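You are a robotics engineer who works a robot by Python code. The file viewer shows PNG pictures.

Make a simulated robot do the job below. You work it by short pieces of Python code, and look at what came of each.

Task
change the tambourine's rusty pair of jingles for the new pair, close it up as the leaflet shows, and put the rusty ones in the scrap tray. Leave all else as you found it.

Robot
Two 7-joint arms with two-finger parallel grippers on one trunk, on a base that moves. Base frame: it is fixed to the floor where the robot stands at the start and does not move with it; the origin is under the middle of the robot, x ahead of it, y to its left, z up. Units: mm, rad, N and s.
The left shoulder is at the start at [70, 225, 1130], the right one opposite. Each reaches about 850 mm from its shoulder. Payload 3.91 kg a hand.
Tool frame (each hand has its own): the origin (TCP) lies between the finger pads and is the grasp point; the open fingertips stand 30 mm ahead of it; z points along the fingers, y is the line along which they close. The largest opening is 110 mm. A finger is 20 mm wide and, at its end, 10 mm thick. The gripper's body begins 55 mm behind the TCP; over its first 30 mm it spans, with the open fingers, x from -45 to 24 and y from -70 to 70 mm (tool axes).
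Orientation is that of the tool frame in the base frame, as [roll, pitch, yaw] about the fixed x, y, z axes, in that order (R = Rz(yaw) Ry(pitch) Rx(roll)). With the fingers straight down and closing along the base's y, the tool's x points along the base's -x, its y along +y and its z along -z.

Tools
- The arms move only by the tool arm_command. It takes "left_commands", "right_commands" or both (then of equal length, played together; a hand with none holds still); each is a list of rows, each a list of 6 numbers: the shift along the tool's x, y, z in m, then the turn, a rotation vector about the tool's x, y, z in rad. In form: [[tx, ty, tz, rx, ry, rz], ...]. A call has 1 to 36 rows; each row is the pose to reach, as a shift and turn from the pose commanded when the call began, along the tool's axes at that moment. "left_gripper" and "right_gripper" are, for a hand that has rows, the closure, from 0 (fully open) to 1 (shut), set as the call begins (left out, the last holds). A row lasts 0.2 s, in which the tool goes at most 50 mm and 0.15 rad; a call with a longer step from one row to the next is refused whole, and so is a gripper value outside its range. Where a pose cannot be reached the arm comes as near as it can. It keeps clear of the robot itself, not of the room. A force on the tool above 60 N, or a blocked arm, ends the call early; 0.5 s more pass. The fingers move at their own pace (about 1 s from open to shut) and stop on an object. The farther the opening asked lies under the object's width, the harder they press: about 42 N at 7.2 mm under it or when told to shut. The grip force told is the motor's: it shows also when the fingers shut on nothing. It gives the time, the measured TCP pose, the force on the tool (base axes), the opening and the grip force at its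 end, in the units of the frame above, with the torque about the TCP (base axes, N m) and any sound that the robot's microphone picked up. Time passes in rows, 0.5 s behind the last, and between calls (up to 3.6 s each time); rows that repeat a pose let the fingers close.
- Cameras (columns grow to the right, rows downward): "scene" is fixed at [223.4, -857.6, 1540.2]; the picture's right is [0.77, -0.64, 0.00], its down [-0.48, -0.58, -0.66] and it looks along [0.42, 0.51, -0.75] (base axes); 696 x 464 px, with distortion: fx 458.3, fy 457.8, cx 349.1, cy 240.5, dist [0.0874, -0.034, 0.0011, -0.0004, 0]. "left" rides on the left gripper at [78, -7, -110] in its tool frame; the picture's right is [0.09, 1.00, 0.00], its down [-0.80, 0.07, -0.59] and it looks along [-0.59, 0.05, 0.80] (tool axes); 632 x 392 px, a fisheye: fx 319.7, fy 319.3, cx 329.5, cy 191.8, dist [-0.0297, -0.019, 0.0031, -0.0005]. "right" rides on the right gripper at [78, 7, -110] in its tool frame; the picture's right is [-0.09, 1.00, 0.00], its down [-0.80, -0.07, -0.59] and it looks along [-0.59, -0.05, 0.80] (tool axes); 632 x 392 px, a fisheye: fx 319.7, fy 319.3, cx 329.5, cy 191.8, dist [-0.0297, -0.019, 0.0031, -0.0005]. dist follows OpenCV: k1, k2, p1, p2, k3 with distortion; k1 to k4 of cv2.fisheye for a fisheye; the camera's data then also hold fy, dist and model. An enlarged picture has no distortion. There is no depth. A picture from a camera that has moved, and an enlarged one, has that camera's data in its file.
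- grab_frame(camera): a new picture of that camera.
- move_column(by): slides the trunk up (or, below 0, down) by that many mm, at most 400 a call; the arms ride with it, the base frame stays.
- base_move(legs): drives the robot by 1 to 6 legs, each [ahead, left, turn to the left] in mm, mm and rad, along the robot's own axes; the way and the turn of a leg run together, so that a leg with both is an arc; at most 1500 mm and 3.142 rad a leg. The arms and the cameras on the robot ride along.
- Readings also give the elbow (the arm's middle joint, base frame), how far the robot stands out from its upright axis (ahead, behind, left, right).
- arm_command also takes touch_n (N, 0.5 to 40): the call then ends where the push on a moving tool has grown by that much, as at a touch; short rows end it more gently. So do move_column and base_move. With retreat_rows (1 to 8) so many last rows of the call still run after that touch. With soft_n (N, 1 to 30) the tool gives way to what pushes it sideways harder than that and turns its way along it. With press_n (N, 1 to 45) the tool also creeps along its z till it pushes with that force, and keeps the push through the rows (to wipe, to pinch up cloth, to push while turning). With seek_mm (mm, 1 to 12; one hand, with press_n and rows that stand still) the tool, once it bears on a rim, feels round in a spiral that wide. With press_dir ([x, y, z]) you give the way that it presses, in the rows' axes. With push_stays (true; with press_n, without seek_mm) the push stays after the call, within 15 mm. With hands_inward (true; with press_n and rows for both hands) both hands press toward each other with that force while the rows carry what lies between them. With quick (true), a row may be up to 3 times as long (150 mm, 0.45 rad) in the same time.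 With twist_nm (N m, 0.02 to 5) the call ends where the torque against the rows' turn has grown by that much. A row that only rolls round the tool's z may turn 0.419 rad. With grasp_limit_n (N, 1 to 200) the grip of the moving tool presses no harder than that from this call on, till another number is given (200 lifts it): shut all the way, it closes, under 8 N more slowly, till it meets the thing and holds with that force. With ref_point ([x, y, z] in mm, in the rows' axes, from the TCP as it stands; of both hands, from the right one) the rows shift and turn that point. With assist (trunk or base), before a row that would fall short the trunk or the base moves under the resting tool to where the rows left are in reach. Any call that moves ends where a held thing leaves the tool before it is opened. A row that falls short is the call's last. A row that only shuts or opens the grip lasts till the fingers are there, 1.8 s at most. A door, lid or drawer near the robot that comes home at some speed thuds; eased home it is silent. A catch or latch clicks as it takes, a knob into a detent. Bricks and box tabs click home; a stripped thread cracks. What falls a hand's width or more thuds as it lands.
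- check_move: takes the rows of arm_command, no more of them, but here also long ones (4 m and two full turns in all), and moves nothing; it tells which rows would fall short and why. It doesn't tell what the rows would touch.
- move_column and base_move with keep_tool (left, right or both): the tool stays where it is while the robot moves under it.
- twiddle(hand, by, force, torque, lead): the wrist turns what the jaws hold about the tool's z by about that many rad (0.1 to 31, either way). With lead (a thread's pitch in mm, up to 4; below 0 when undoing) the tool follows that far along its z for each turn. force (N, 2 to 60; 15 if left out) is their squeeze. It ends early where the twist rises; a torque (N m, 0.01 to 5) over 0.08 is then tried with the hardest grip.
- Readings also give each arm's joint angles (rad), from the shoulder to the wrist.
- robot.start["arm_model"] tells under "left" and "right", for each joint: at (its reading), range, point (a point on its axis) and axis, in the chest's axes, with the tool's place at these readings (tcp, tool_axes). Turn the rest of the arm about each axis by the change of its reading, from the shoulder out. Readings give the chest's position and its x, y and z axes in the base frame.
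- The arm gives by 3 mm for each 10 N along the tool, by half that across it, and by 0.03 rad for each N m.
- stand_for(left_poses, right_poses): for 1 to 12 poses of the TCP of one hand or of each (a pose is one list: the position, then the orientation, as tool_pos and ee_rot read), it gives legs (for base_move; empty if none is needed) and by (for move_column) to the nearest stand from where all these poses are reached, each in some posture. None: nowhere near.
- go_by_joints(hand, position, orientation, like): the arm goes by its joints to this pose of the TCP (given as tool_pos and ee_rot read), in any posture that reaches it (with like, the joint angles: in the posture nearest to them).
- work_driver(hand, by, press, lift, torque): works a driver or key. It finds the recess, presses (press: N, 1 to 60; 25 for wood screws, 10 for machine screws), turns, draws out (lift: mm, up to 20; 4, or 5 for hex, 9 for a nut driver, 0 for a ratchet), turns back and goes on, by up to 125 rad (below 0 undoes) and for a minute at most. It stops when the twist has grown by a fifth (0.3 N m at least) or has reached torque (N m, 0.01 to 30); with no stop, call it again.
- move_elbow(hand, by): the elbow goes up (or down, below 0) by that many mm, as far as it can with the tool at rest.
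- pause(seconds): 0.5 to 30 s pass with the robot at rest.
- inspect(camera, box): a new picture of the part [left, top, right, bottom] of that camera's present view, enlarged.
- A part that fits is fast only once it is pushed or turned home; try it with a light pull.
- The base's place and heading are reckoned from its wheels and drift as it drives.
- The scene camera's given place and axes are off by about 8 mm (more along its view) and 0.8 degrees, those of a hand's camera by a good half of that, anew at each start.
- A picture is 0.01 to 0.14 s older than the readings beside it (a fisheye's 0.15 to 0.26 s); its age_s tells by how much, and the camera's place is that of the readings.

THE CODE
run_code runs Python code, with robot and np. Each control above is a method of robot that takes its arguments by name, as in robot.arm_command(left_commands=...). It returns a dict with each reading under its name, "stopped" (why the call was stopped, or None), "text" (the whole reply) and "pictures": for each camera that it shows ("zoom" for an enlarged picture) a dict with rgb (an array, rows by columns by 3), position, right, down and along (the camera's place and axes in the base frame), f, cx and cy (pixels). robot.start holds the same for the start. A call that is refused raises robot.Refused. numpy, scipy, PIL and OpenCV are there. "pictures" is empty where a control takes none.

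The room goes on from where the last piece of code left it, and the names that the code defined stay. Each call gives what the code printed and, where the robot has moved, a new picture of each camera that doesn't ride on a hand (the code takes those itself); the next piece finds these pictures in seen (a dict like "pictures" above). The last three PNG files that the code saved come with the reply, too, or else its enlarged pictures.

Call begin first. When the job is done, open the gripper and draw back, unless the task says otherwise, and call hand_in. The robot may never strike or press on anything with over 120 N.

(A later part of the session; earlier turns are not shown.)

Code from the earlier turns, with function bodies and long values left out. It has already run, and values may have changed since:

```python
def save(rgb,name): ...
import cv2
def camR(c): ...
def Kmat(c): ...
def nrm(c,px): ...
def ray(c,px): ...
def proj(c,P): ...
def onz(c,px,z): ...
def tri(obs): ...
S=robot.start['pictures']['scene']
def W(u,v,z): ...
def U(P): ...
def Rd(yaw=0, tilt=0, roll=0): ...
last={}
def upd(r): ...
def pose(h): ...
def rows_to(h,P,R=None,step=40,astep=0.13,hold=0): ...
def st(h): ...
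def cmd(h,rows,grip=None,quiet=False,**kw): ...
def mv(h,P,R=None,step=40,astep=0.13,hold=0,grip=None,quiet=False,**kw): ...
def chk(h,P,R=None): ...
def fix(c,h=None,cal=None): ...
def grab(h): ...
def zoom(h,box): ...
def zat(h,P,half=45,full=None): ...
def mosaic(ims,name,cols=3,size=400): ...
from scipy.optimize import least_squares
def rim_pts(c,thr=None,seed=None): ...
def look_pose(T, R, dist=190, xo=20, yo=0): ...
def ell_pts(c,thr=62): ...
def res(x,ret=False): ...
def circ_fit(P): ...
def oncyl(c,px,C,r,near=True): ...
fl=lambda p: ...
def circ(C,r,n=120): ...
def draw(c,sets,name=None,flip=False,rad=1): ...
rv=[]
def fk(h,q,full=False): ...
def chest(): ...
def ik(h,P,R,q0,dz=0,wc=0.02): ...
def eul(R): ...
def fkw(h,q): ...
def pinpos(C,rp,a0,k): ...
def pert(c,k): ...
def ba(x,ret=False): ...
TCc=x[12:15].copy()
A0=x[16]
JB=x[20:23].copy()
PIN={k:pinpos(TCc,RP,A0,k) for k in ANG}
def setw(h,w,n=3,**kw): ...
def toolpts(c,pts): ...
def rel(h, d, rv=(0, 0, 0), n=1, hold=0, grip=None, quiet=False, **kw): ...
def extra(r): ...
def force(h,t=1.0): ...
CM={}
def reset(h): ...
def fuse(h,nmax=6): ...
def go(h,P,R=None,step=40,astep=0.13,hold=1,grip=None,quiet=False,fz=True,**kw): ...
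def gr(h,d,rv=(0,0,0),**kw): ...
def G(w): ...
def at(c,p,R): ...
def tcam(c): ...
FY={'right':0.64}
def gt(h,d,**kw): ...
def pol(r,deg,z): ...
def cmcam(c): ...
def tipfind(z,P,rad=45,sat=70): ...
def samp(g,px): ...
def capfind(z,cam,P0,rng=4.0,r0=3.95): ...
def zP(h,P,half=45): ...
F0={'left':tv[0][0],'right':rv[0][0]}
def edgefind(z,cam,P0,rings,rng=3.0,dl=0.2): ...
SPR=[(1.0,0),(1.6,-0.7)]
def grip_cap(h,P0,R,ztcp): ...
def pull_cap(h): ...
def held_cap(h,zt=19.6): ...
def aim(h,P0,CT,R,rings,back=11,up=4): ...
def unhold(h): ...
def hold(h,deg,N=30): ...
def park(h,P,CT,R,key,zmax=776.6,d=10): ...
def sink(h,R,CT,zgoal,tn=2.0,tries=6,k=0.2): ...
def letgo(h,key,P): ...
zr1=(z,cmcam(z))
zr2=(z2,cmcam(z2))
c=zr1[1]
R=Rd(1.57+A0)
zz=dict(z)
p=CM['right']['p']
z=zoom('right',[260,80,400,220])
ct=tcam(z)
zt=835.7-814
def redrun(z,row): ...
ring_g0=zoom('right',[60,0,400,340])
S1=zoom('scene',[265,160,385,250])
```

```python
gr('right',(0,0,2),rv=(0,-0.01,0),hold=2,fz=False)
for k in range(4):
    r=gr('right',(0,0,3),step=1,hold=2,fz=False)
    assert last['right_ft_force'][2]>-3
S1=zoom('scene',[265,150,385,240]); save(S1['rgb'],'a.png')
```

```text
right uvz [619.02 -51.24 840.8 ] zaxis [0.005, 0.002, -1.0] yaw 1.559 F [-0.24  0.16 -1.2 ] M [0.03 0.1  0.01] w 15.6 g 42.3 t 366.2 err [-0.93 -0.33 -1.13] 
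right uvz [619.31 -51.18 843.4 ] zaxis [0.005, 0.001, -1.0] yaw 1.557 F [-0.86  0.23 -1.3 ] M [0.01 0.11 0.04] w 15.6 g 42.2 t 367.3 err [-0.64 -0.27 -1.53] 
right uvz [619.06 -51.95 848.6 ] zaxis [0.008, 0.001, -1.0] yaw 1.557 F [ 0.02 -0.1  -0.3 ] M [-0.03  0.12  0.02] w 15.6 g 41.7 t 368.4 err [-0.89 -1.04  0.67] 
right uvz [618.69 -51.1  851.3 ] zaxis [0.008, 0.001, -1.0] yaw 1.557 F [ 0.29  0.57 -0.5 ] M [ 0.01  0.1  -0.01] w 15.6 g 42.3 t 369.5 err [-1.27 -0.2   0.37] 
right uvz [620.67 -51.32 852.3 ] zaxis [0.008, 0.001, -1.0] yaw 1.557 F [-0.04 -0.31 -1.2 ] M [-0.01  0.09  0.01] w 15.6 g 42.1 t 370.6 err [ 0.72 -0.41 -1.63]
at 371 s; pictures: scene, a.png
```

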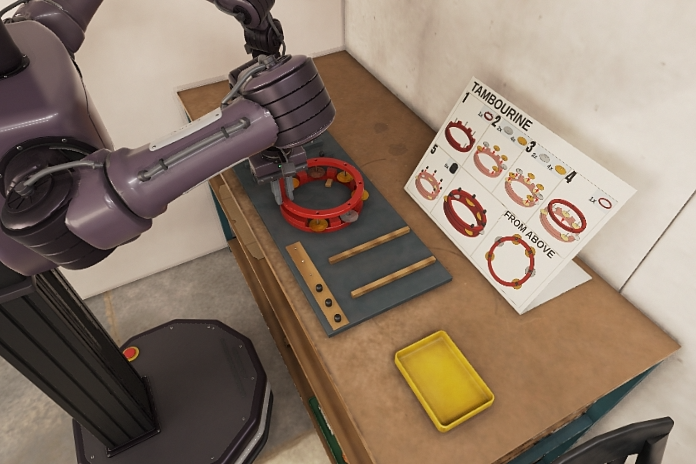

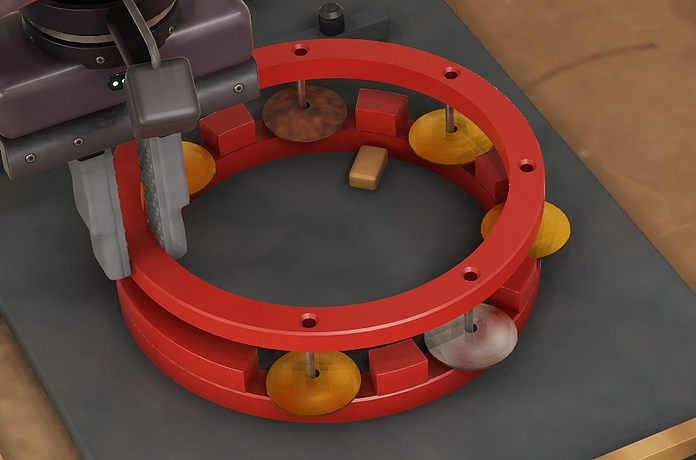

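```python
gr('right',(0,0,7),step=1,hold=3,fz=False)
RING1=(CM['right']['p'].copy(),CM['right']['R'].copy())
ring_ref=zoom('right',[60,0,400,340]); ring_refA=zoom('right',[180,0,300,110]); ring_refB=zoom('right',[100,20,220,140]); ring_refF=grab('right')
gr('right',(0,0,25),step=6,hold=0,quiet=True)
p=U(CM['right']['p'])
go('right',W(741-92,-277,p[2]),step=20,hold=1)
go('right',W(741-92,-277,828),step=10,hold=3)
S1=zoom('scene',[290,190,470,330]); save(S1['rgb'],'a.png'); save(ring_ref['rgb'],'b.png')
```

```text
right uvz [619.16 -51.42 860.4 ] zaxis [0.008, 0.001, -1.0] yaw 1.557 F [-1.19 -0.65 -1.1 ] M [ 0.04  0.11 -0.01] w 15.6 g 41.8 t 372.7 err [-0.79 -0.51 -0.53] 
right uvz [ 650.6  -277.99  884.8 ] zaxis [0.011, -0.002, -1.0] yaw 1.557 F [ 0.35 -0.74 -0.7 ] M [-0.02  0.12  0.01] w 15.6 g 42.0 t 377.6 err [ 1.06 -0.66 -0.77] 
right uvz [ 647.85 -277.01  828.7 ] zaxis [0.011, -0.002, -1.0] yaw 1.557 F [-0.08 -0.12 -0.4 ] M [-0.01  0.13  0.  ] w 15.6 g 42.3 t 379.5 err [-0.86 -0.01  0.53]
at 380 s; pictures: scene, a.png, b.png
```

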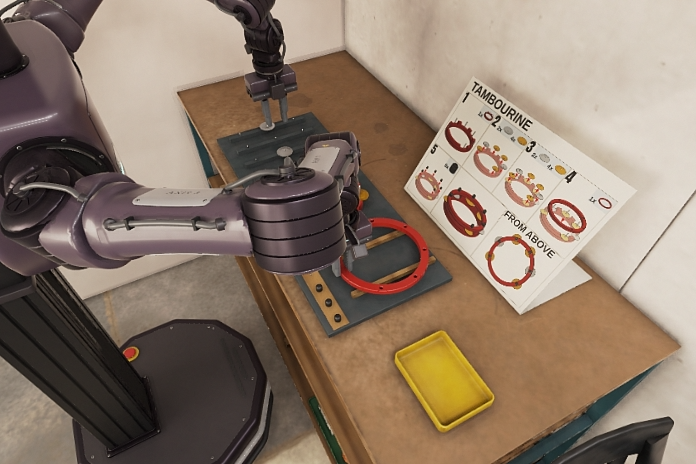

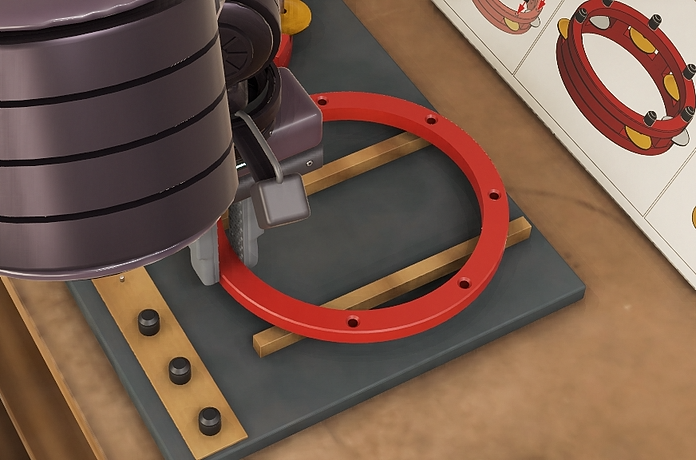

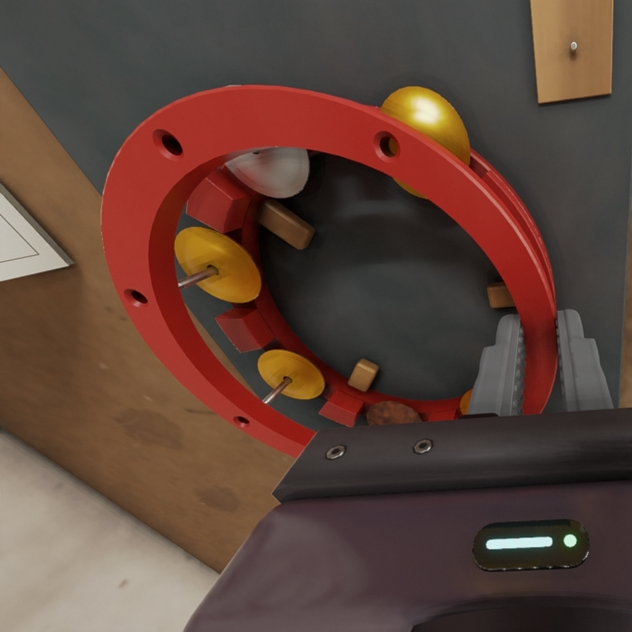

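```python
r=gr('right',(0,0,-26),step=1,touch_n=1.5,hold=0); print(force('right'),st('right'))
aE=np.radians(72)+A0
RE=Rd(aE-np.pi/2)   # jaws close along the frame's radius
print(U(RE[:,1]),U(RE[:,0]),chk('left',PIN['E']+[0,0,40],RE))
go('left',W(730,60,890),Rd(-1.57),grip=G(70),hold=3,quiet=True)
z1=zP('left',PIN['E']-[0,0,30],50); e1=(z1,cmcam(z1))
go('left',PIN['E']+[0,0,45],RE,hold=3)
z2=zP('left',PIN['E']-[0,0,30],50); e2=(z2,cmcam(z2))
mosaic([z1,z2],'a.png',2,632)
```

```text
right uvz [ 647.32 -277.43  820.9 ] zaxis [0.011, -0.002, -1.0] yaw 1.557 F [ 0.98 -0.82 -0.3 ] M [-0.02  0.11  0.  ] w 15.6 g 41.9 t 382.1 err [-1.39 -0.42  0.  ] STOP:stopped in row 11 (right hand): the force on the tool changed by as mu
[ 0.24 -0.16 -0.9 ] right uvz [ 647.2  -277.35  821.  ] zaxis [0.011, -0.002, -1.0] yaw 1.557 F [ 0.24 -0.16 -0.9 ] M [-0.02  0.13  0.  ] w 15.6 g 41.8 t 383.1
[0.32 0.95 0.  ] [-0.95  0.32  0.  ] every row is in reach
left uvz [738.52  35.22 874.7 ] zaxis [-0.001, 0.003, -1.0] yaw -0.329 F [-1.24  1.08  0.6 ] M [ 0.02  0.01 -0.01] w 70.3 g 0.1 t 387.9 err [0.34 0.26 1.46]
at 388 s; pictures: scene, a.png
```

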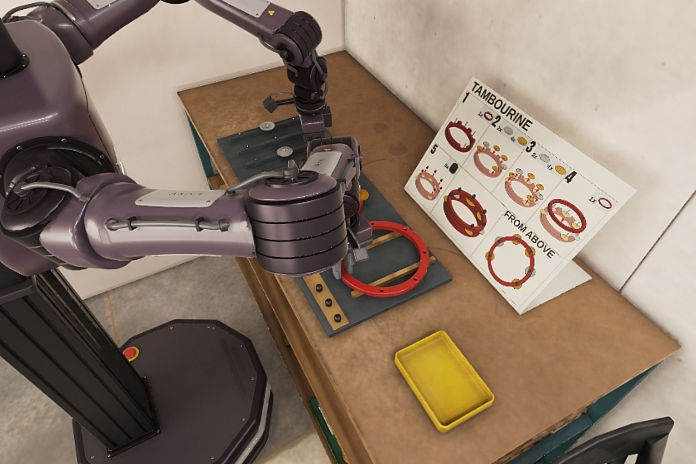

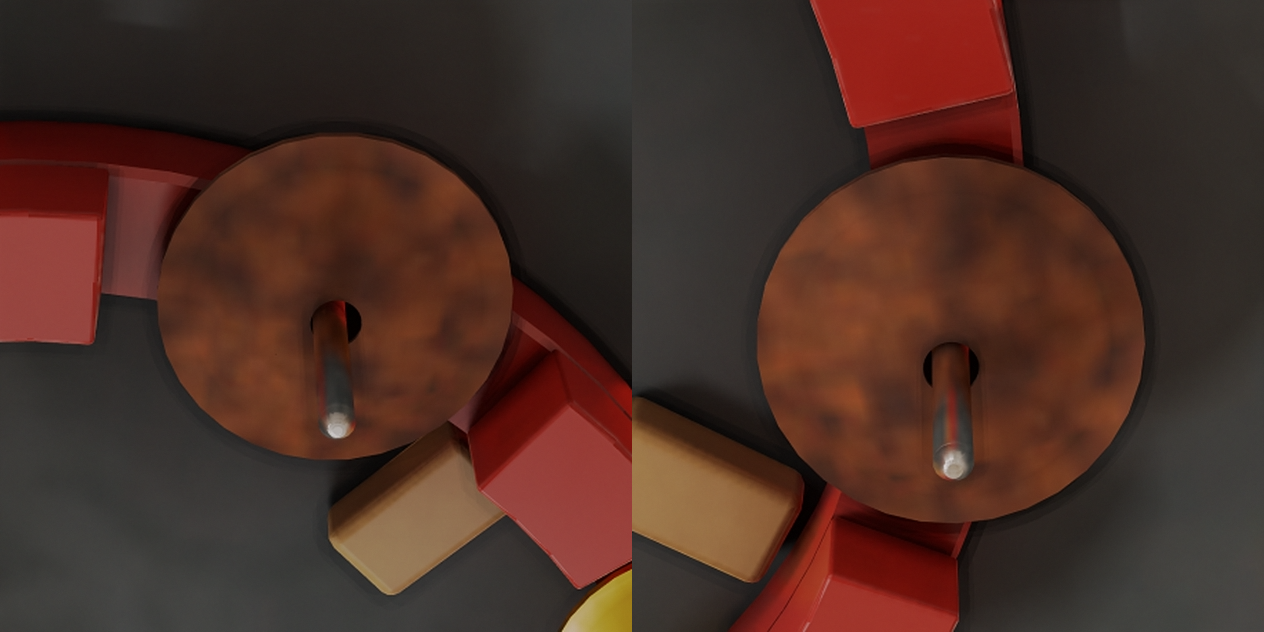

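```python
PEt,e=tri([(e1[1],(338,429)),(e2[1],(322,467))]); print(U(PEt),e)
def rim_edge(z,cam,C,r=21,n=90,w=2.5,fn=None):
    im=cv2.GaussianBlur(z['rgb'].astype(np.float32),(0,0),1.0); t=np.linspace(0,2*np.pi,n,endpoint=False); s=np.arange(-w,w,0.05); out=[]
    for a in t:
        px=proj(cam,np.array(C)+np.outer(r+s,[np.cos(a),np.sin(a),0]))
        if px.min()<2 or px[:,0].max()>im.shape[1]-3 or px[:,1].max()>im.shape[0]-3: continue
        I=np.stack([samp(im[...,ch],px) for ch in range(3)],-1); g=np.linalg.norm(I[6:]-I[:-6],axis=1); k=g.argmax()
        if g[k]>8: out.append(px[k+3])
    return np.array(out)
def fit_rim(obs,C0,r=21,fixz=False):
    f=lambda x:np.concatenate([np.linalg.norm(onz(c,p,C0[2] if fixz else x[2])[:,:2]-x[:2],axis=1)-(x[3] if fixz or r is None else r) for c,p in obs])
    s=least_squares(f,np.r_[C0,21],loss='cauchy',f_scale=0.15); return s.x,np.median(np.abs(f(s.x)))
C0=np.array([PEt[0],PEt[1],794])
ob=[(c,rim_edge(z,c,C0)) for z,c in(e1,e2)]
for o_ in ([ob[0]],[ob[1]],ob):
    x,e=fit_rim(o_,C0); print(U(x[:3]),e)
x,e=fit_rim(ob,C0,None); print(U(x[:3]),x[3],e)
print(U(tri([(e1[1],(336,322)),(e2[1],(319,368))])[0]))
```

```text
[740.82  35.22 821.78] [0.84, 0.84]
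[740.78  36.73 794.38] 0.0329447230108908
[741.66  34.57 794.32] 0.04648530917959448
[740.83  36.5  793.98] 0.3252549549500383
[741.01  35.63 792.19] 21.22285759929777 0.22149233106094535
[741.73  35.04 796.6 ]
at 388 s; pictures: none, as the robot has not moved
```

```python
def rim_tool(h,zt,C0=(0,0),box=None,r=21):
    z=zoom(h,box or [260,75,400,215]); ct=tcam(z); C=np.array([C0[0],C0[1],zt],float)
    for it in range(2):
        p=rim_edge(z,ct,C,r,w=3 if it==0 else 1.2); x,e=fit_rim([(ct,p)],C,fixz=True); C=x[:3].copy(); C[2]=zt; r=x[3]
    zz=dict(z); zz.update(at(z,np.zeros(3),np.eye(3)))
    return C,r,e,draw(zz,[circ(C,r,60)])
t=W(741.6,34.6,0)-RE@[0,FY['left'],0]
go('left',[t[0],t[1],835],RE,grip=G(56),step=10,hold=2,quiet=True)
r=go('left',[t[0],t[1],820.8],RE,step=2,touch_n=3,hold=2)
C,r_,e,im=rim_tool('left',820.8-794.3); print(C,r_,e); save(im,'a.png')
```

```text
left uvz [740.82  33.96 819.4 ] zaxis [-0.001, 0.003, -1.0] yaw -0.329 F [-0.31 -0.98 -0.2 ] M [ 0.01 -0.06  0.01] w 55.7 g 0.0 t 391.4 err [-0.53 -0.25 -1.12] 
[-0.6   1.26 26.5 ] 21.18631802204151 0.08300488552992569
at 391 s; pictures: scene, a.png
```

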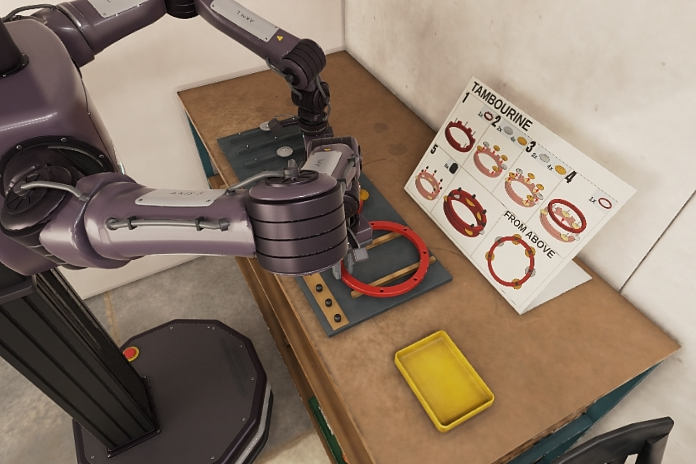

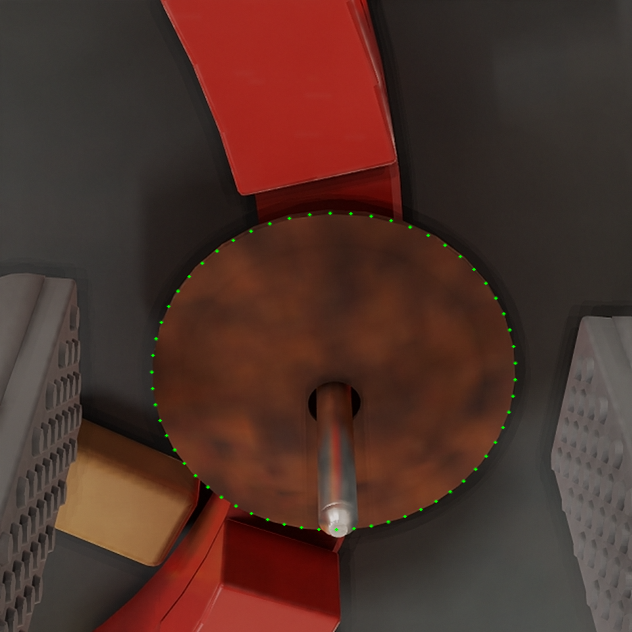

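```python
gt('left',(0,0.9,0),hold=1,quiet=True)
gt('left',(0,0,0),grip=1,grasp_limit_n=18,hold=7,fz=False)
JE0=(CM['left']['p'].copy(),CM['left']['R'].copy())
for k in range(3):
    gr('left',(0,0,3),step=1,hold=2,fz=False); assert last['left_ft_force'][2]>-2.5
z=zoom('left',[260,75,400,215]); save(z['rgb'],'a.png')
px=proj(S,W(740,35,800)); S1=zoom('scene',[px[0]-30,px[1]-20,px[0]+30,px[1]+20]); save(S1['rgb'],'b.png')
```

```text
left uvz [741.41  35.09 820.6 ] zaxis [-0.001, 0.004, -1.0] yaw -0.329 F [ 0.41  1.   -0.9 ] M [-0.04 -0.02  0.03] w 41.3 g 16.2 t 394.7 err [-0.21  0.03  0.07] 
left uvz [741.37  34.27 822.9 ] zaxis [-0.001, 0.004, -1.0] yaw -0.329 F [ 1.16 -0.17  0.1 ] M [ 0.   -0.06  0.01] w 41.3 g 16.2 t 395.8 err [-0.25 -0.8  -0.63] 
left uvz [740.37  34.68 826.4 ] zaxis [-0.001, 0.004, -1.0] yaw -0.329 F [ 0.53  0.92 -0.3 ] M [ 0.03 -0.01  0.  ] w 41.3 g 16.2 t 396.9 err [-1.25 -0.39 -0.13] 
left uvz [740.92  35.5  829.1 ] zaxis [-0.001, 0.004, -1.0] yaw -0.329 F [0.18 0.14 0.4 ] M [0.03 0.02 0.  ] w 41.3 g 16.1 t 398.0 err [-0.7   0.44 -0.43]
at 398 s; pictures: scene, a.png, b.png
```

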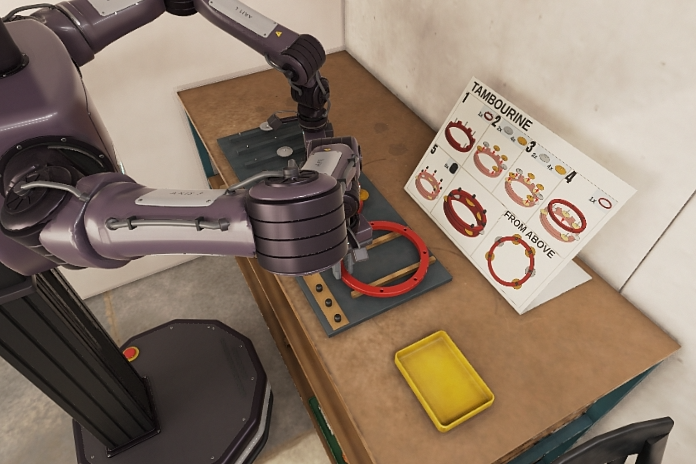

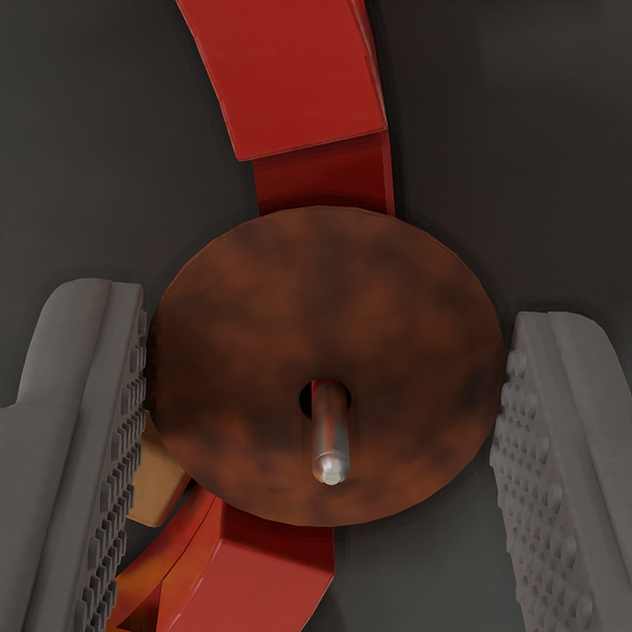

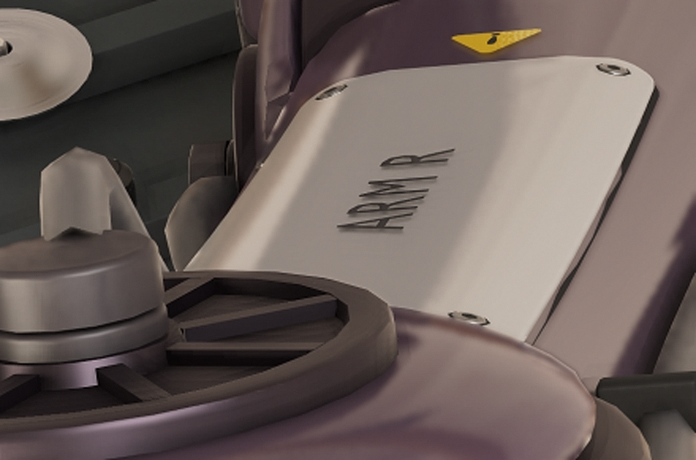

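```python
gt('left',(0,0.4,0),hold=0,quiet=True)
for k in range(4):
    gr('left',(0,0,7),step=1.5,hold=1,fz=False,quiet=True); print(U(last['left_ft_force'])); assert last['left_ft_force'][2]>-2.5
gr('left',(0,0,12),step=4,hold=0,quiet=True)
gt('left',(-28,0,0),step=10,hold=3)
z=zoom('left',[260,60,400,200]); save(z['rgb'],'a.png')
R=Rd(-1.57)
print(chk('left',W(592.8,-159,870),R))
```

```text
[-0.67  0.27 -0.8 ]
[ 0.25  0.26 -0.7 ]
[-1.14  0.59 -0.1 ]
[-0.06  0.29  0.7 ]
left uvz [766.59  25.61 871.  ] zaxis [0.007, 0.001, -1.0] yaw -0.328 F [ 0.27  0.16 -0.6 ] M [-0.02  0.03 -0.01] w 41.3 g 16.2 t 406.1 err [-1.14 -0.88  1.07] 
every row is in reach
at 406 s; pictures: scene, a.png
```

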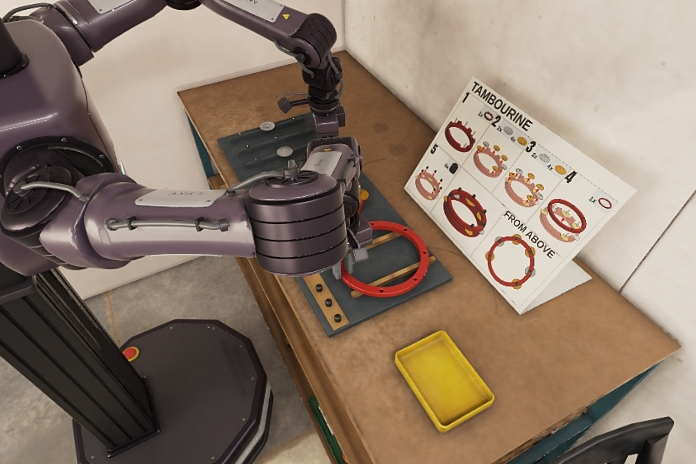

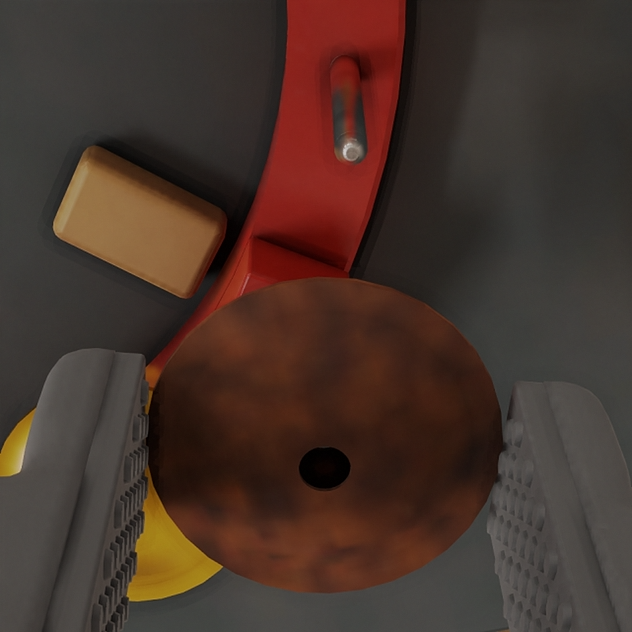

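```python
e3=(z,cmcam(z)); b=onz(e3[1],(345,68),788.7); print(U(b),[U(onz(e3[1],(351,152),zz)) for zz in (821,823,825)])
C,r_,e,im=rim_tool('left',25.4); print(C,r_,e); JT=np.array([C[0],C[1],C[2]+5.6])
go('left',W(680,-20,880),Rd(-1.0),step=25,hold=0,quiet=True)
go('left',W(593,-100,875),R,step=25,hold=0,quiet=True)
r=go('left',W(593,-159-27,835),R,step=12,hold=3,touch_n=4) if False else None
print(chk('left',W(593,-186,830),R))
r=go('left',W(593,-159,850),R,step=10,hold=3,touch_n=4)
f=grab('left'); save(f['rgb'],'a.png')
```

```text
[740.91  37.04 788.7 ] [array([741.94,  36.71, 821.  ]), array([741.29,  36.81, 823.  ]), array([740.64,  36.9 , 825.  ])]
[ 0.58  0.03 25.4 ] 21.091781034476025 0.0916470049324154
every row is in reach
left uvz [ 593.59 -159.35  850.  ] zaxis [-0.003, 0.001, -1.0] yaw -1.568 F [0.35 0.28 0.2 ] M [-0.02  0.03  0.03] w 41.3 g 16.0 t 412.8 err [ 0.39 -0.23  0.  ]
at 413 s; pictures: scene, a.png
```

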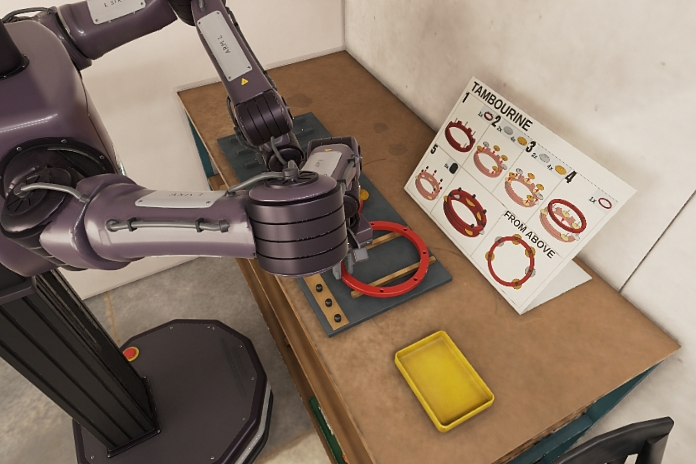

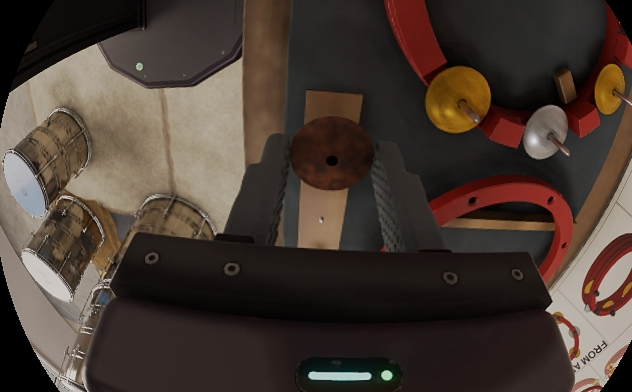

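```python
z=zoom('left',[290,170,360,240]); c=cmcam(z); P3,sc=edgefind(z,c,W(592.6,-240.2,779.5),SPR); print(U(P3),sc)
r=go('left',W(593,-159,818),R,step=5,hold=3,touch_n=3)
z=zoom('left',[280,160,370,250]); c=cmcam(z); P2,sc=edgefind(z,c,W(592.9,-199.4,779.5),SPR); print(U(P2),sc)
zz=dict(z); zz.update(at(z,CM['left']['p'],CM['left']['R'])); draw(zz,[circ(P2,1.6,16)],'a.png')
```

```text
[ 593.   -242.16  779.5 ] 14.819072723388672
left uvz [ 593.21 -158.    817.9 ] zaxis [0.004, -0.003, -1.0] yaw -1.567 F [ 0.9  -0.43  0.1 ] M [0.03 0.02 0.01] w 41.3 g 16.3 t 415.0 err [ 0.16  0.75 -0.08] 
[ 593.86 -201.86  779.5 ] 16.474628448486328
at 415 s; pictures: scene, a.png
```

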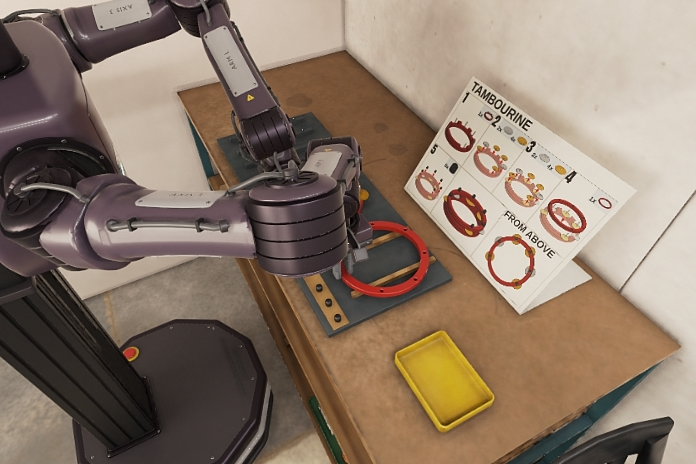

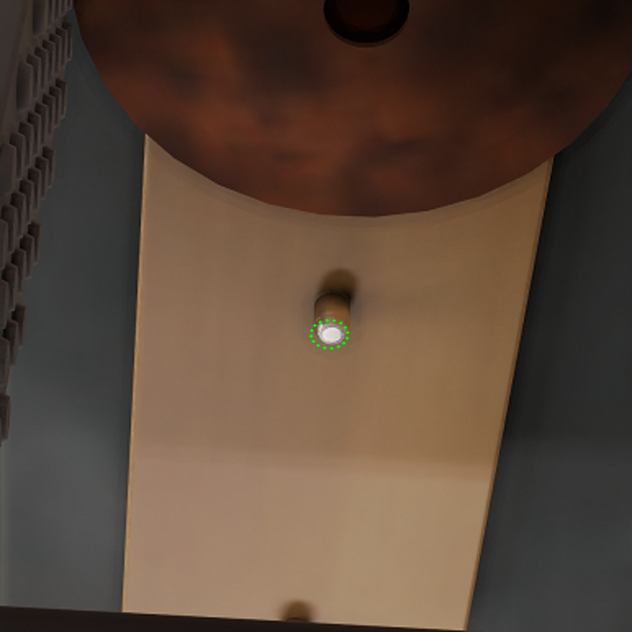

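```python
P1=W(594.1,-160.6,779.5)
go('left',P1+[0,0,4]-R@JT,R,hold=2,quiet=True)
r=gr('left',(0,0,-11),step=0.7,touch_n=2,hold=0); print(force('left'),(CM['left']['p']+R@JT)[2])
z=zoom('left',[260,75,400,215]); save(z['rgb'],'a.png')
```

```text
left uvz [ 594.77 -160.13  812.1 ] zaxis [0.004, -0.003, -1.0] yaw -1.567 F [-0.04  0.2   1.  ] M [-0.05 -0.04  0.  ] w 41.3 g 16.2 t 417.2 err [0.81 0.99 0.  ] STOP:stopped in row 5 (left hand): the force on the tool changed by as much
[-0.37 -0.18  0.5 ] 781.1
at 418 s; pictures: scene, a.png
```

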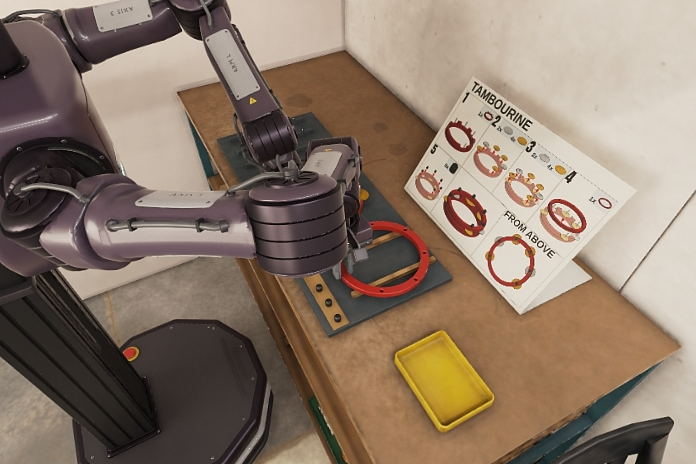

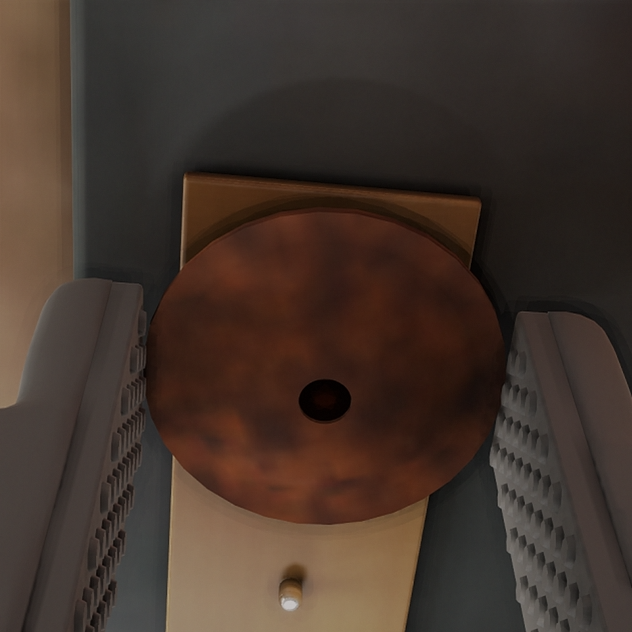

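```python
c=cmcam(z); a,b=onz(c,(185,175),775.5),onz(c,(481,199),775.5); print(U(a),U(b),U((a+b)/2),U(onz(c,(290,604),779.5)),U(onz(c,(292,589),775.5)))
c0=fix(rv[0][1]); print(U(onz(c0,(19,231),775.5)),U(onz(c0,(47,318),775.5)),[U(onz(c0,p,779.5)) for p in [(70,275),(175,266),(500,237),(613,226)]])
C,r_,e,im=rim_tool('left',25.4); print(C,r_,e,U(CM['left']['p']+R@C))
c1=zr1[1]; print(U(onz(c1,(521,57),775.5)),U(onz(c1,(613,36),775.5)))
```

```text
[ 576.76 -141.78  775.5 ] [ 610.67 -141.98  775.5 ] [ 593.71 -141.88  775.5 ] [ 592.85 -200.57  779.5 ] [ 593.13 -201.14  775.5 ]
[ 574.21 -379.1   775.5 ] [ 608.55 -380.62  775.5 ] [array([ 591.08, -363.72,  779.5 ]), array([ 591.68, -322.49,  779.5 ]), array([ 593.06, -199.63,  779.5 ]), array([ 593.19, -158.62,  779.5 ])]
[ 0.57  0.05 25.4 ] 20.876276214304227 0.1059165192201359 [ 594.01 -160.55  786.7 ]
[ 609.12 -140.01  775.5 ] [ 575.56 -139.96  775.5 ]
at 418 s; pictures: 569_zoom.png
```

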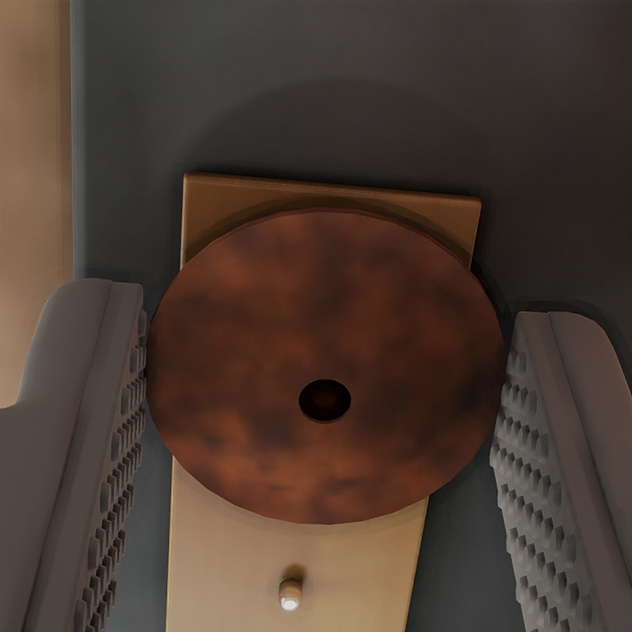

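```python
gr('left',(0,0,2),hold=0,quiet=True); gr('left',(-0.6,1.5,0),hold=2,quiet=True)
r=gr('left',(0,0,-11),step=0.7,touch_n=2.5,hold=0); print(force('left'),(CM['left']['p']+R@JT)[2])
z=zoom('left',[260,75,400,215]); save(z['rgb'],'a.png')
```

```text
left uvz [ 594.28 -159.72  809.4 ] zaxis [0.004, -0.003, -1.0] yaw -1.567 F [ 0.35 -0.74  0.8 ] M [-0.03 -0.02 -0.01] w 41.3 g 16.3 t 422.2 err [ 0.67 -0.35  0.  ] STOP:stopped in row 12 (left hand): the force on the tool changed by as muc
[ 0.2   0.04 -0.4 ] 778.4
at 423 s; pictures: scene, a.png
```

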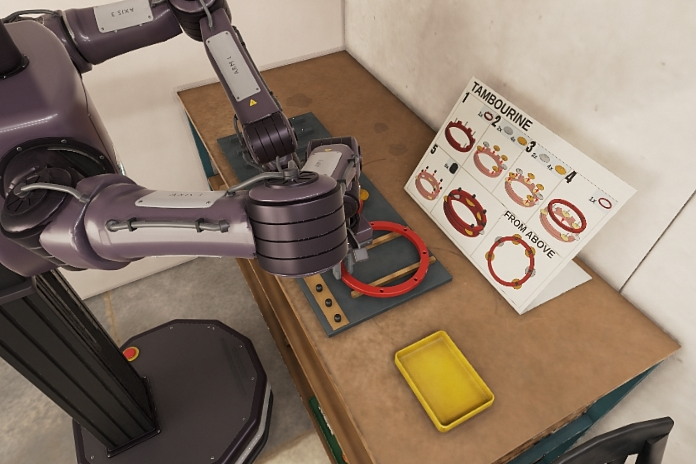

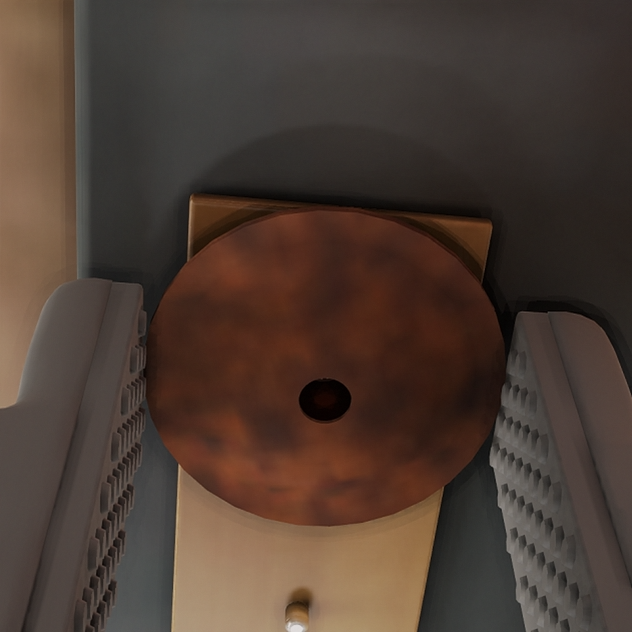

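```python
gt('left',(0,0,0),grip=G(52),hold=5,quiet=True)
gr('left',(0,0,20),step=5,hold=2,quiet=True)
z1=zoom('left',[260,50,400,190])
gr('left',(0,0,55),hold=0,quiet=True)
go('left',W(660,60,890),Rd(-0.9),hold=0,quiet=True)
R=Rd(-0.012)
go('left',JB+[0,0,75],R,grip=G(60),hold=0,quiet=True)
go('left',JB+[0,0,42],R,hold=3)
C,r_,e,im=rim_tool('left',42); print(C,r_,e)
mosaic([z1,im],'a.png',2,632)
```

```text
left uvz [706.99 282.9  834.3 ] zaxis [0.003, 0.0, -1.0] yaw -0.014 F [0.96 0.81 0.3 ] M [-0.   -0.03  0.  ] w 60.3 g 0.1 t 432.5 err [-0.59 -0.8  -0.04] 
[-1.06 -0.5  42.  ] 21.140637168420625 0.03787990658831397
at 433 s; pictures: scene, a.png
```

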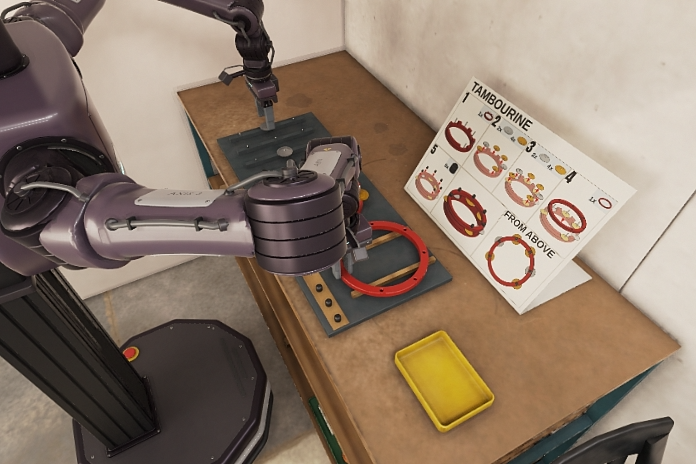

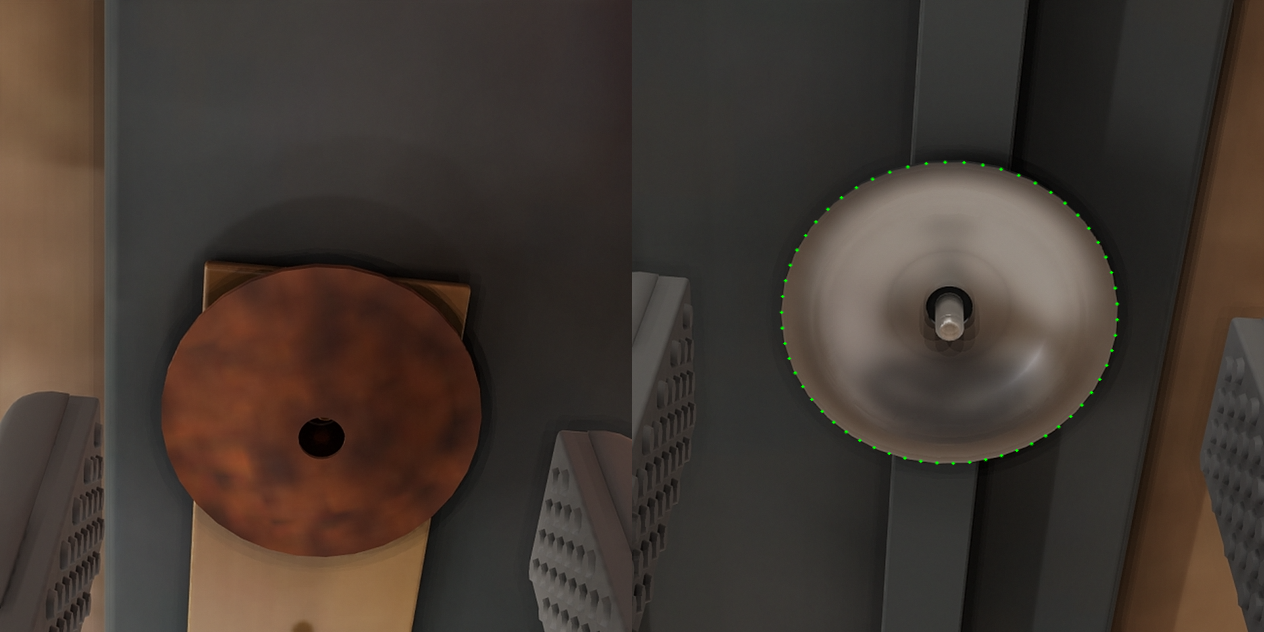

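```python
def pick_jingle(h,C,r_,zt,ztool=25.0):
    # true depth from the known radius
    cp=tcam(F0[h])['position']; Ct=cp+(C-cp)*21.0/r_; print('centre in tool',Ct)
    gt(h,(Ct[0],Ct[1]-FY[h],Ct[2]-ztool-7),step=5,hold=0,quiet=True)
    r=gt(h,(0,0,7),step=2,touch_n=3,hold=2,quiet=True); assert not r['stopped']
    C,r_,e,im=rim_tool(h,ztool); Ct=cp+(C-cp)*21.0/r_; print('centre in tool',Ct,e)
    if np.hypot(Ct[0],Ct[1]-FY[h])>0.4: gt(h,(Ct[0],Ct[1]-FY[h],0),hold=1,quiet=True)
    gt(h,(0,0,0),grip=1,grasp_limit_n=15,hold=7,fz=False)
    assert 39<last[h+'_width']<43
    gr(h,(0,0,10),step=1.5,hold=1,fz=False)
    gr(h,(0,0,15),step=5,hold=3,quiet=True)
    C,r_,e,im=rim_tool(h,ztool); Ct=cp+(C-cp)*21.0/r_; print('held',Ct,e)
    return Ct,im
JT,im=pick_jingle('left',C,r_,42); save(im,'a.png')
```

```text
centre in tool [-0.52 -0.55 40.99]
centre in tool [ 0.62  1.6  26.62] 0.04062645368291662
left uvz [707.46 284.11 818.6 ] zaxis [0.002, -0.006, -1.0] yaw -0.017 F [ 0.12 -0.08 -0.5 ] M [0.03 0.01 0.04] w 41.3 g 12.7 t 438.6 err [-0.58  0.08 -0.08] 
left uvz [708.46 283.7  829.5 ] zaxis [0.002, -0.006, -1.0] yaw -0.017 F [-0.39 -0.08  0.4 ] M [ 0.01 -0.01  0.  ] w 41.3 g 12.7 t 440.5 err [ 0.42 -0.33  0.82] 
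held [-0.31  0.14 25.91] 0.04771951350804393
at 442 s; pictures: scene, a.png
```

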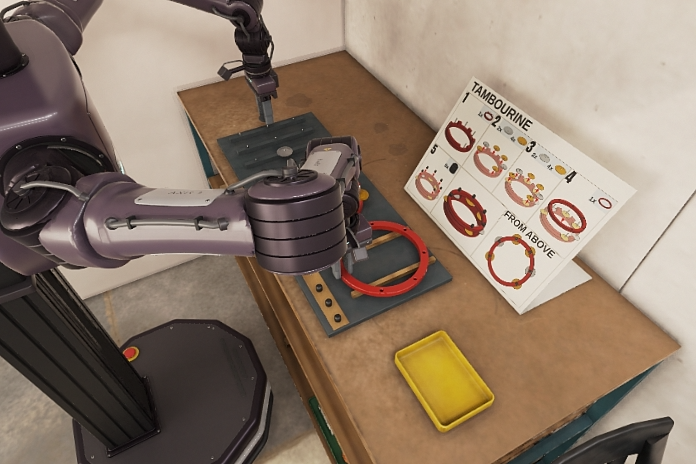

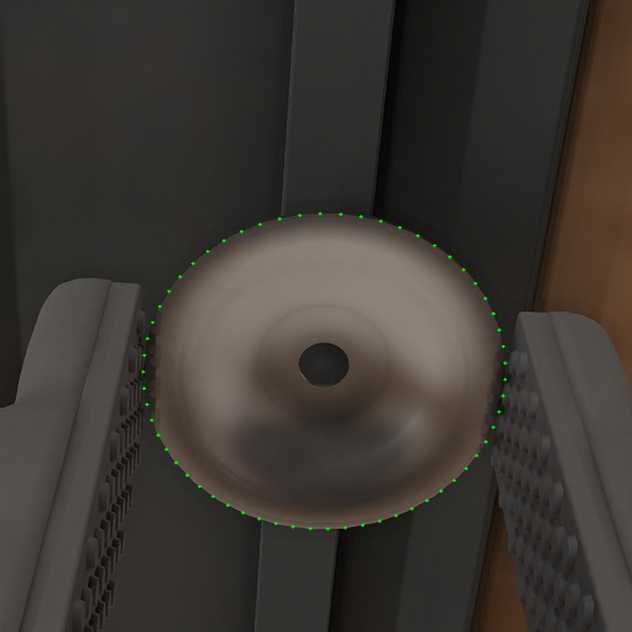

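```python
RPR=[(0.9,0),(2.0,-1.8)]
HT=np.array([JT[0],JT[1],JT[2]+5.3])
PEt=W(741.0,36.3,823.6)
gr('left',(0,0,30),hold=0,quiet=True)
go('left',PEt+[0,0,18]-RE@(HT+[27,0,0]),RE,step=25,hold=0,quiet=True)
go('left',PEt+[0,0,3.5]-RE@(HT+[27,0,0]),RE,step=5,hold=3)
z=zoom('left',[295,55,375,135]); c=cmcam(z); P,sc=edgefind(z,c,PEt,RPR); print(U(P),sc)
zz=dict(z); zz.update(at(z,CM['left']['p'],CM['left']['R'])); draw(zz,[circ(P,0.9,12),circ(P-[0,0,1.8],2,16),circ([P[0],P[1],789.5],2,16)],'a.png')
```

```text
left uvz [766.86  28.83 857.6 ] zaxis [0.002, -0.0, -1.0] yaw -0.326 F [ 0.59 -0.39 -0.5 ] M [-0.01 -0.01 -0.01] w 41.3 g 12.6 t 447.3 err [ 0.47  0.91 -0.53] 
[739.81  35.39 823.6 ] 13.879749298095703
at 447 s; pictures: scene, a.png
```

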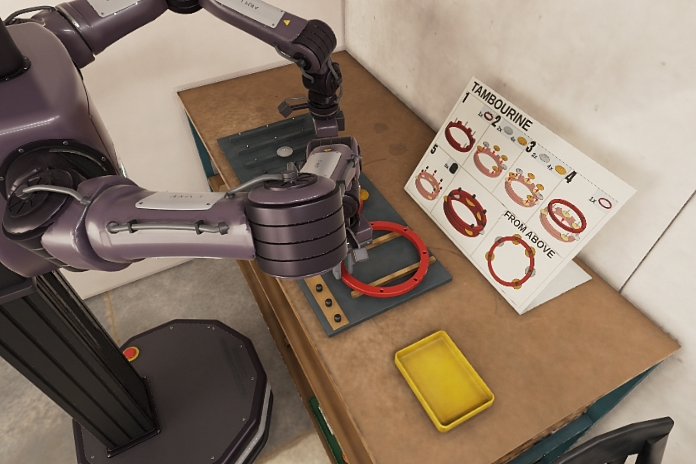

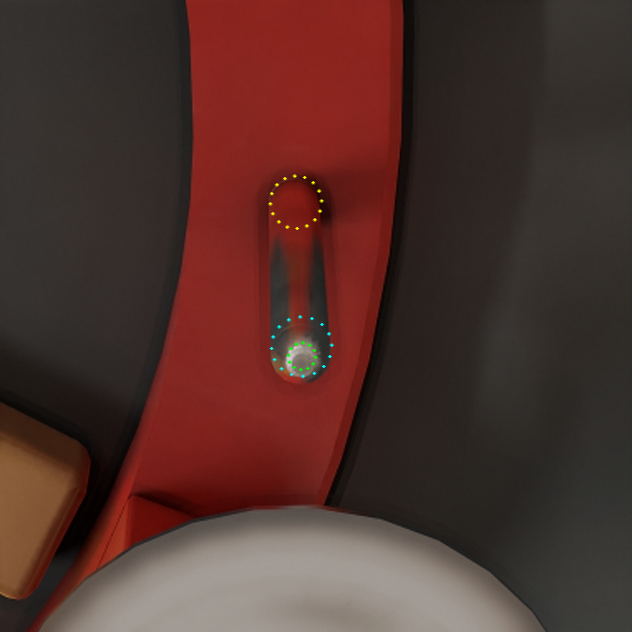

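```python
P=onz(c,(301,360),823.6)
go('left',P+[0,0,3.5]-RE@HT,RE,step=10,hold=1,quiet=True)
r=go('left',P+[0,0,0.8]-RE@HT,RE,step=0.9,touch_n=2.5,hold=3)
z=zoom('left',[300,125,360,185]); save(z['rgb'],'a.png')
```

```text
left uvz [739.31  34.87 854.7 ] zaxis [0.002, -0.0, -1.0] yaw -0.326 F [ 0.02  0.41 -0.3 ] M [-0.01  0.03 -0.01] w 41.3 g 12.5 t 450.1 err [-0.35 -0.32 -0.76]
at 450 s; pictures: scene, a.png
```

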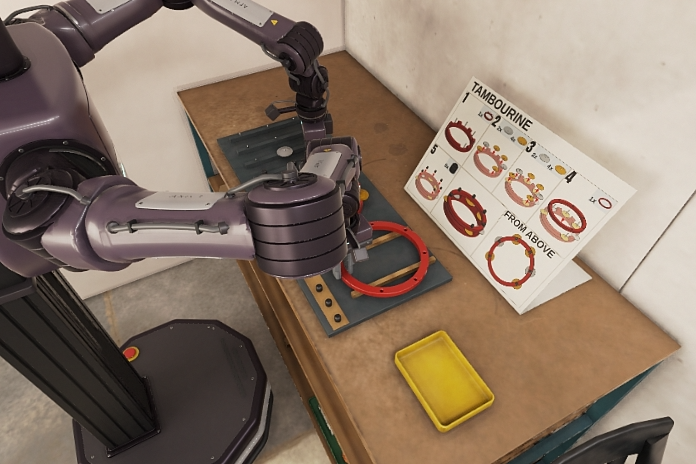

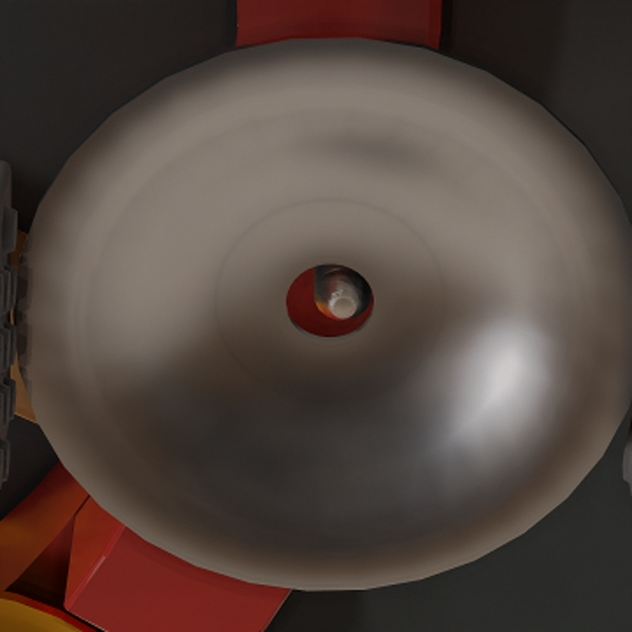

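```python
gt('left',(-0.5,0.9,0),hold=1,quiet=True)
r=gr('left',(0,0,-10),step=1,touch_n=2.5,hold=2)
z1=zoom('left',[300,125,360,185])
if not r['stopped']:
    r=gr('left',(0,0,-29),step=1,touch_n=2.5,hold=0); print(force('left'),(CM['left']['p']+RE@HT)[2])
z2=zoom('left',[300,125,360,185]); mosaic([z1,z2],'a.png',2,500)
```

```text
left uvz [741.49  34.19 844.6 ] zaxis [0.002, -0.0, -1.0] yaw -0.326 F [0.27 0.67 0.6 ] M [-0.01 -0.   -0.03] w 41.3 g 12.4 t 453.2 err [ 0.7  -1.33 -0.6 ] 
left uvz [741.    33.07 820.6 ] zaxis [0.002, -0.0, -1.0] yaw -0.326 F [-0.53 -0.41 -0.6 ] M [ 0.03 -0.03  0.03] w 41.3 g 12.0 t 459.2 err [ 0.21 -2.45  0.  ] STOP:stopped in row 27 (left hand): the force on the tool changed by as muc
[-0.61 -0.02 -0.3 ] 789.3874340717656
at 460 s; pictures: scene, a.png
```

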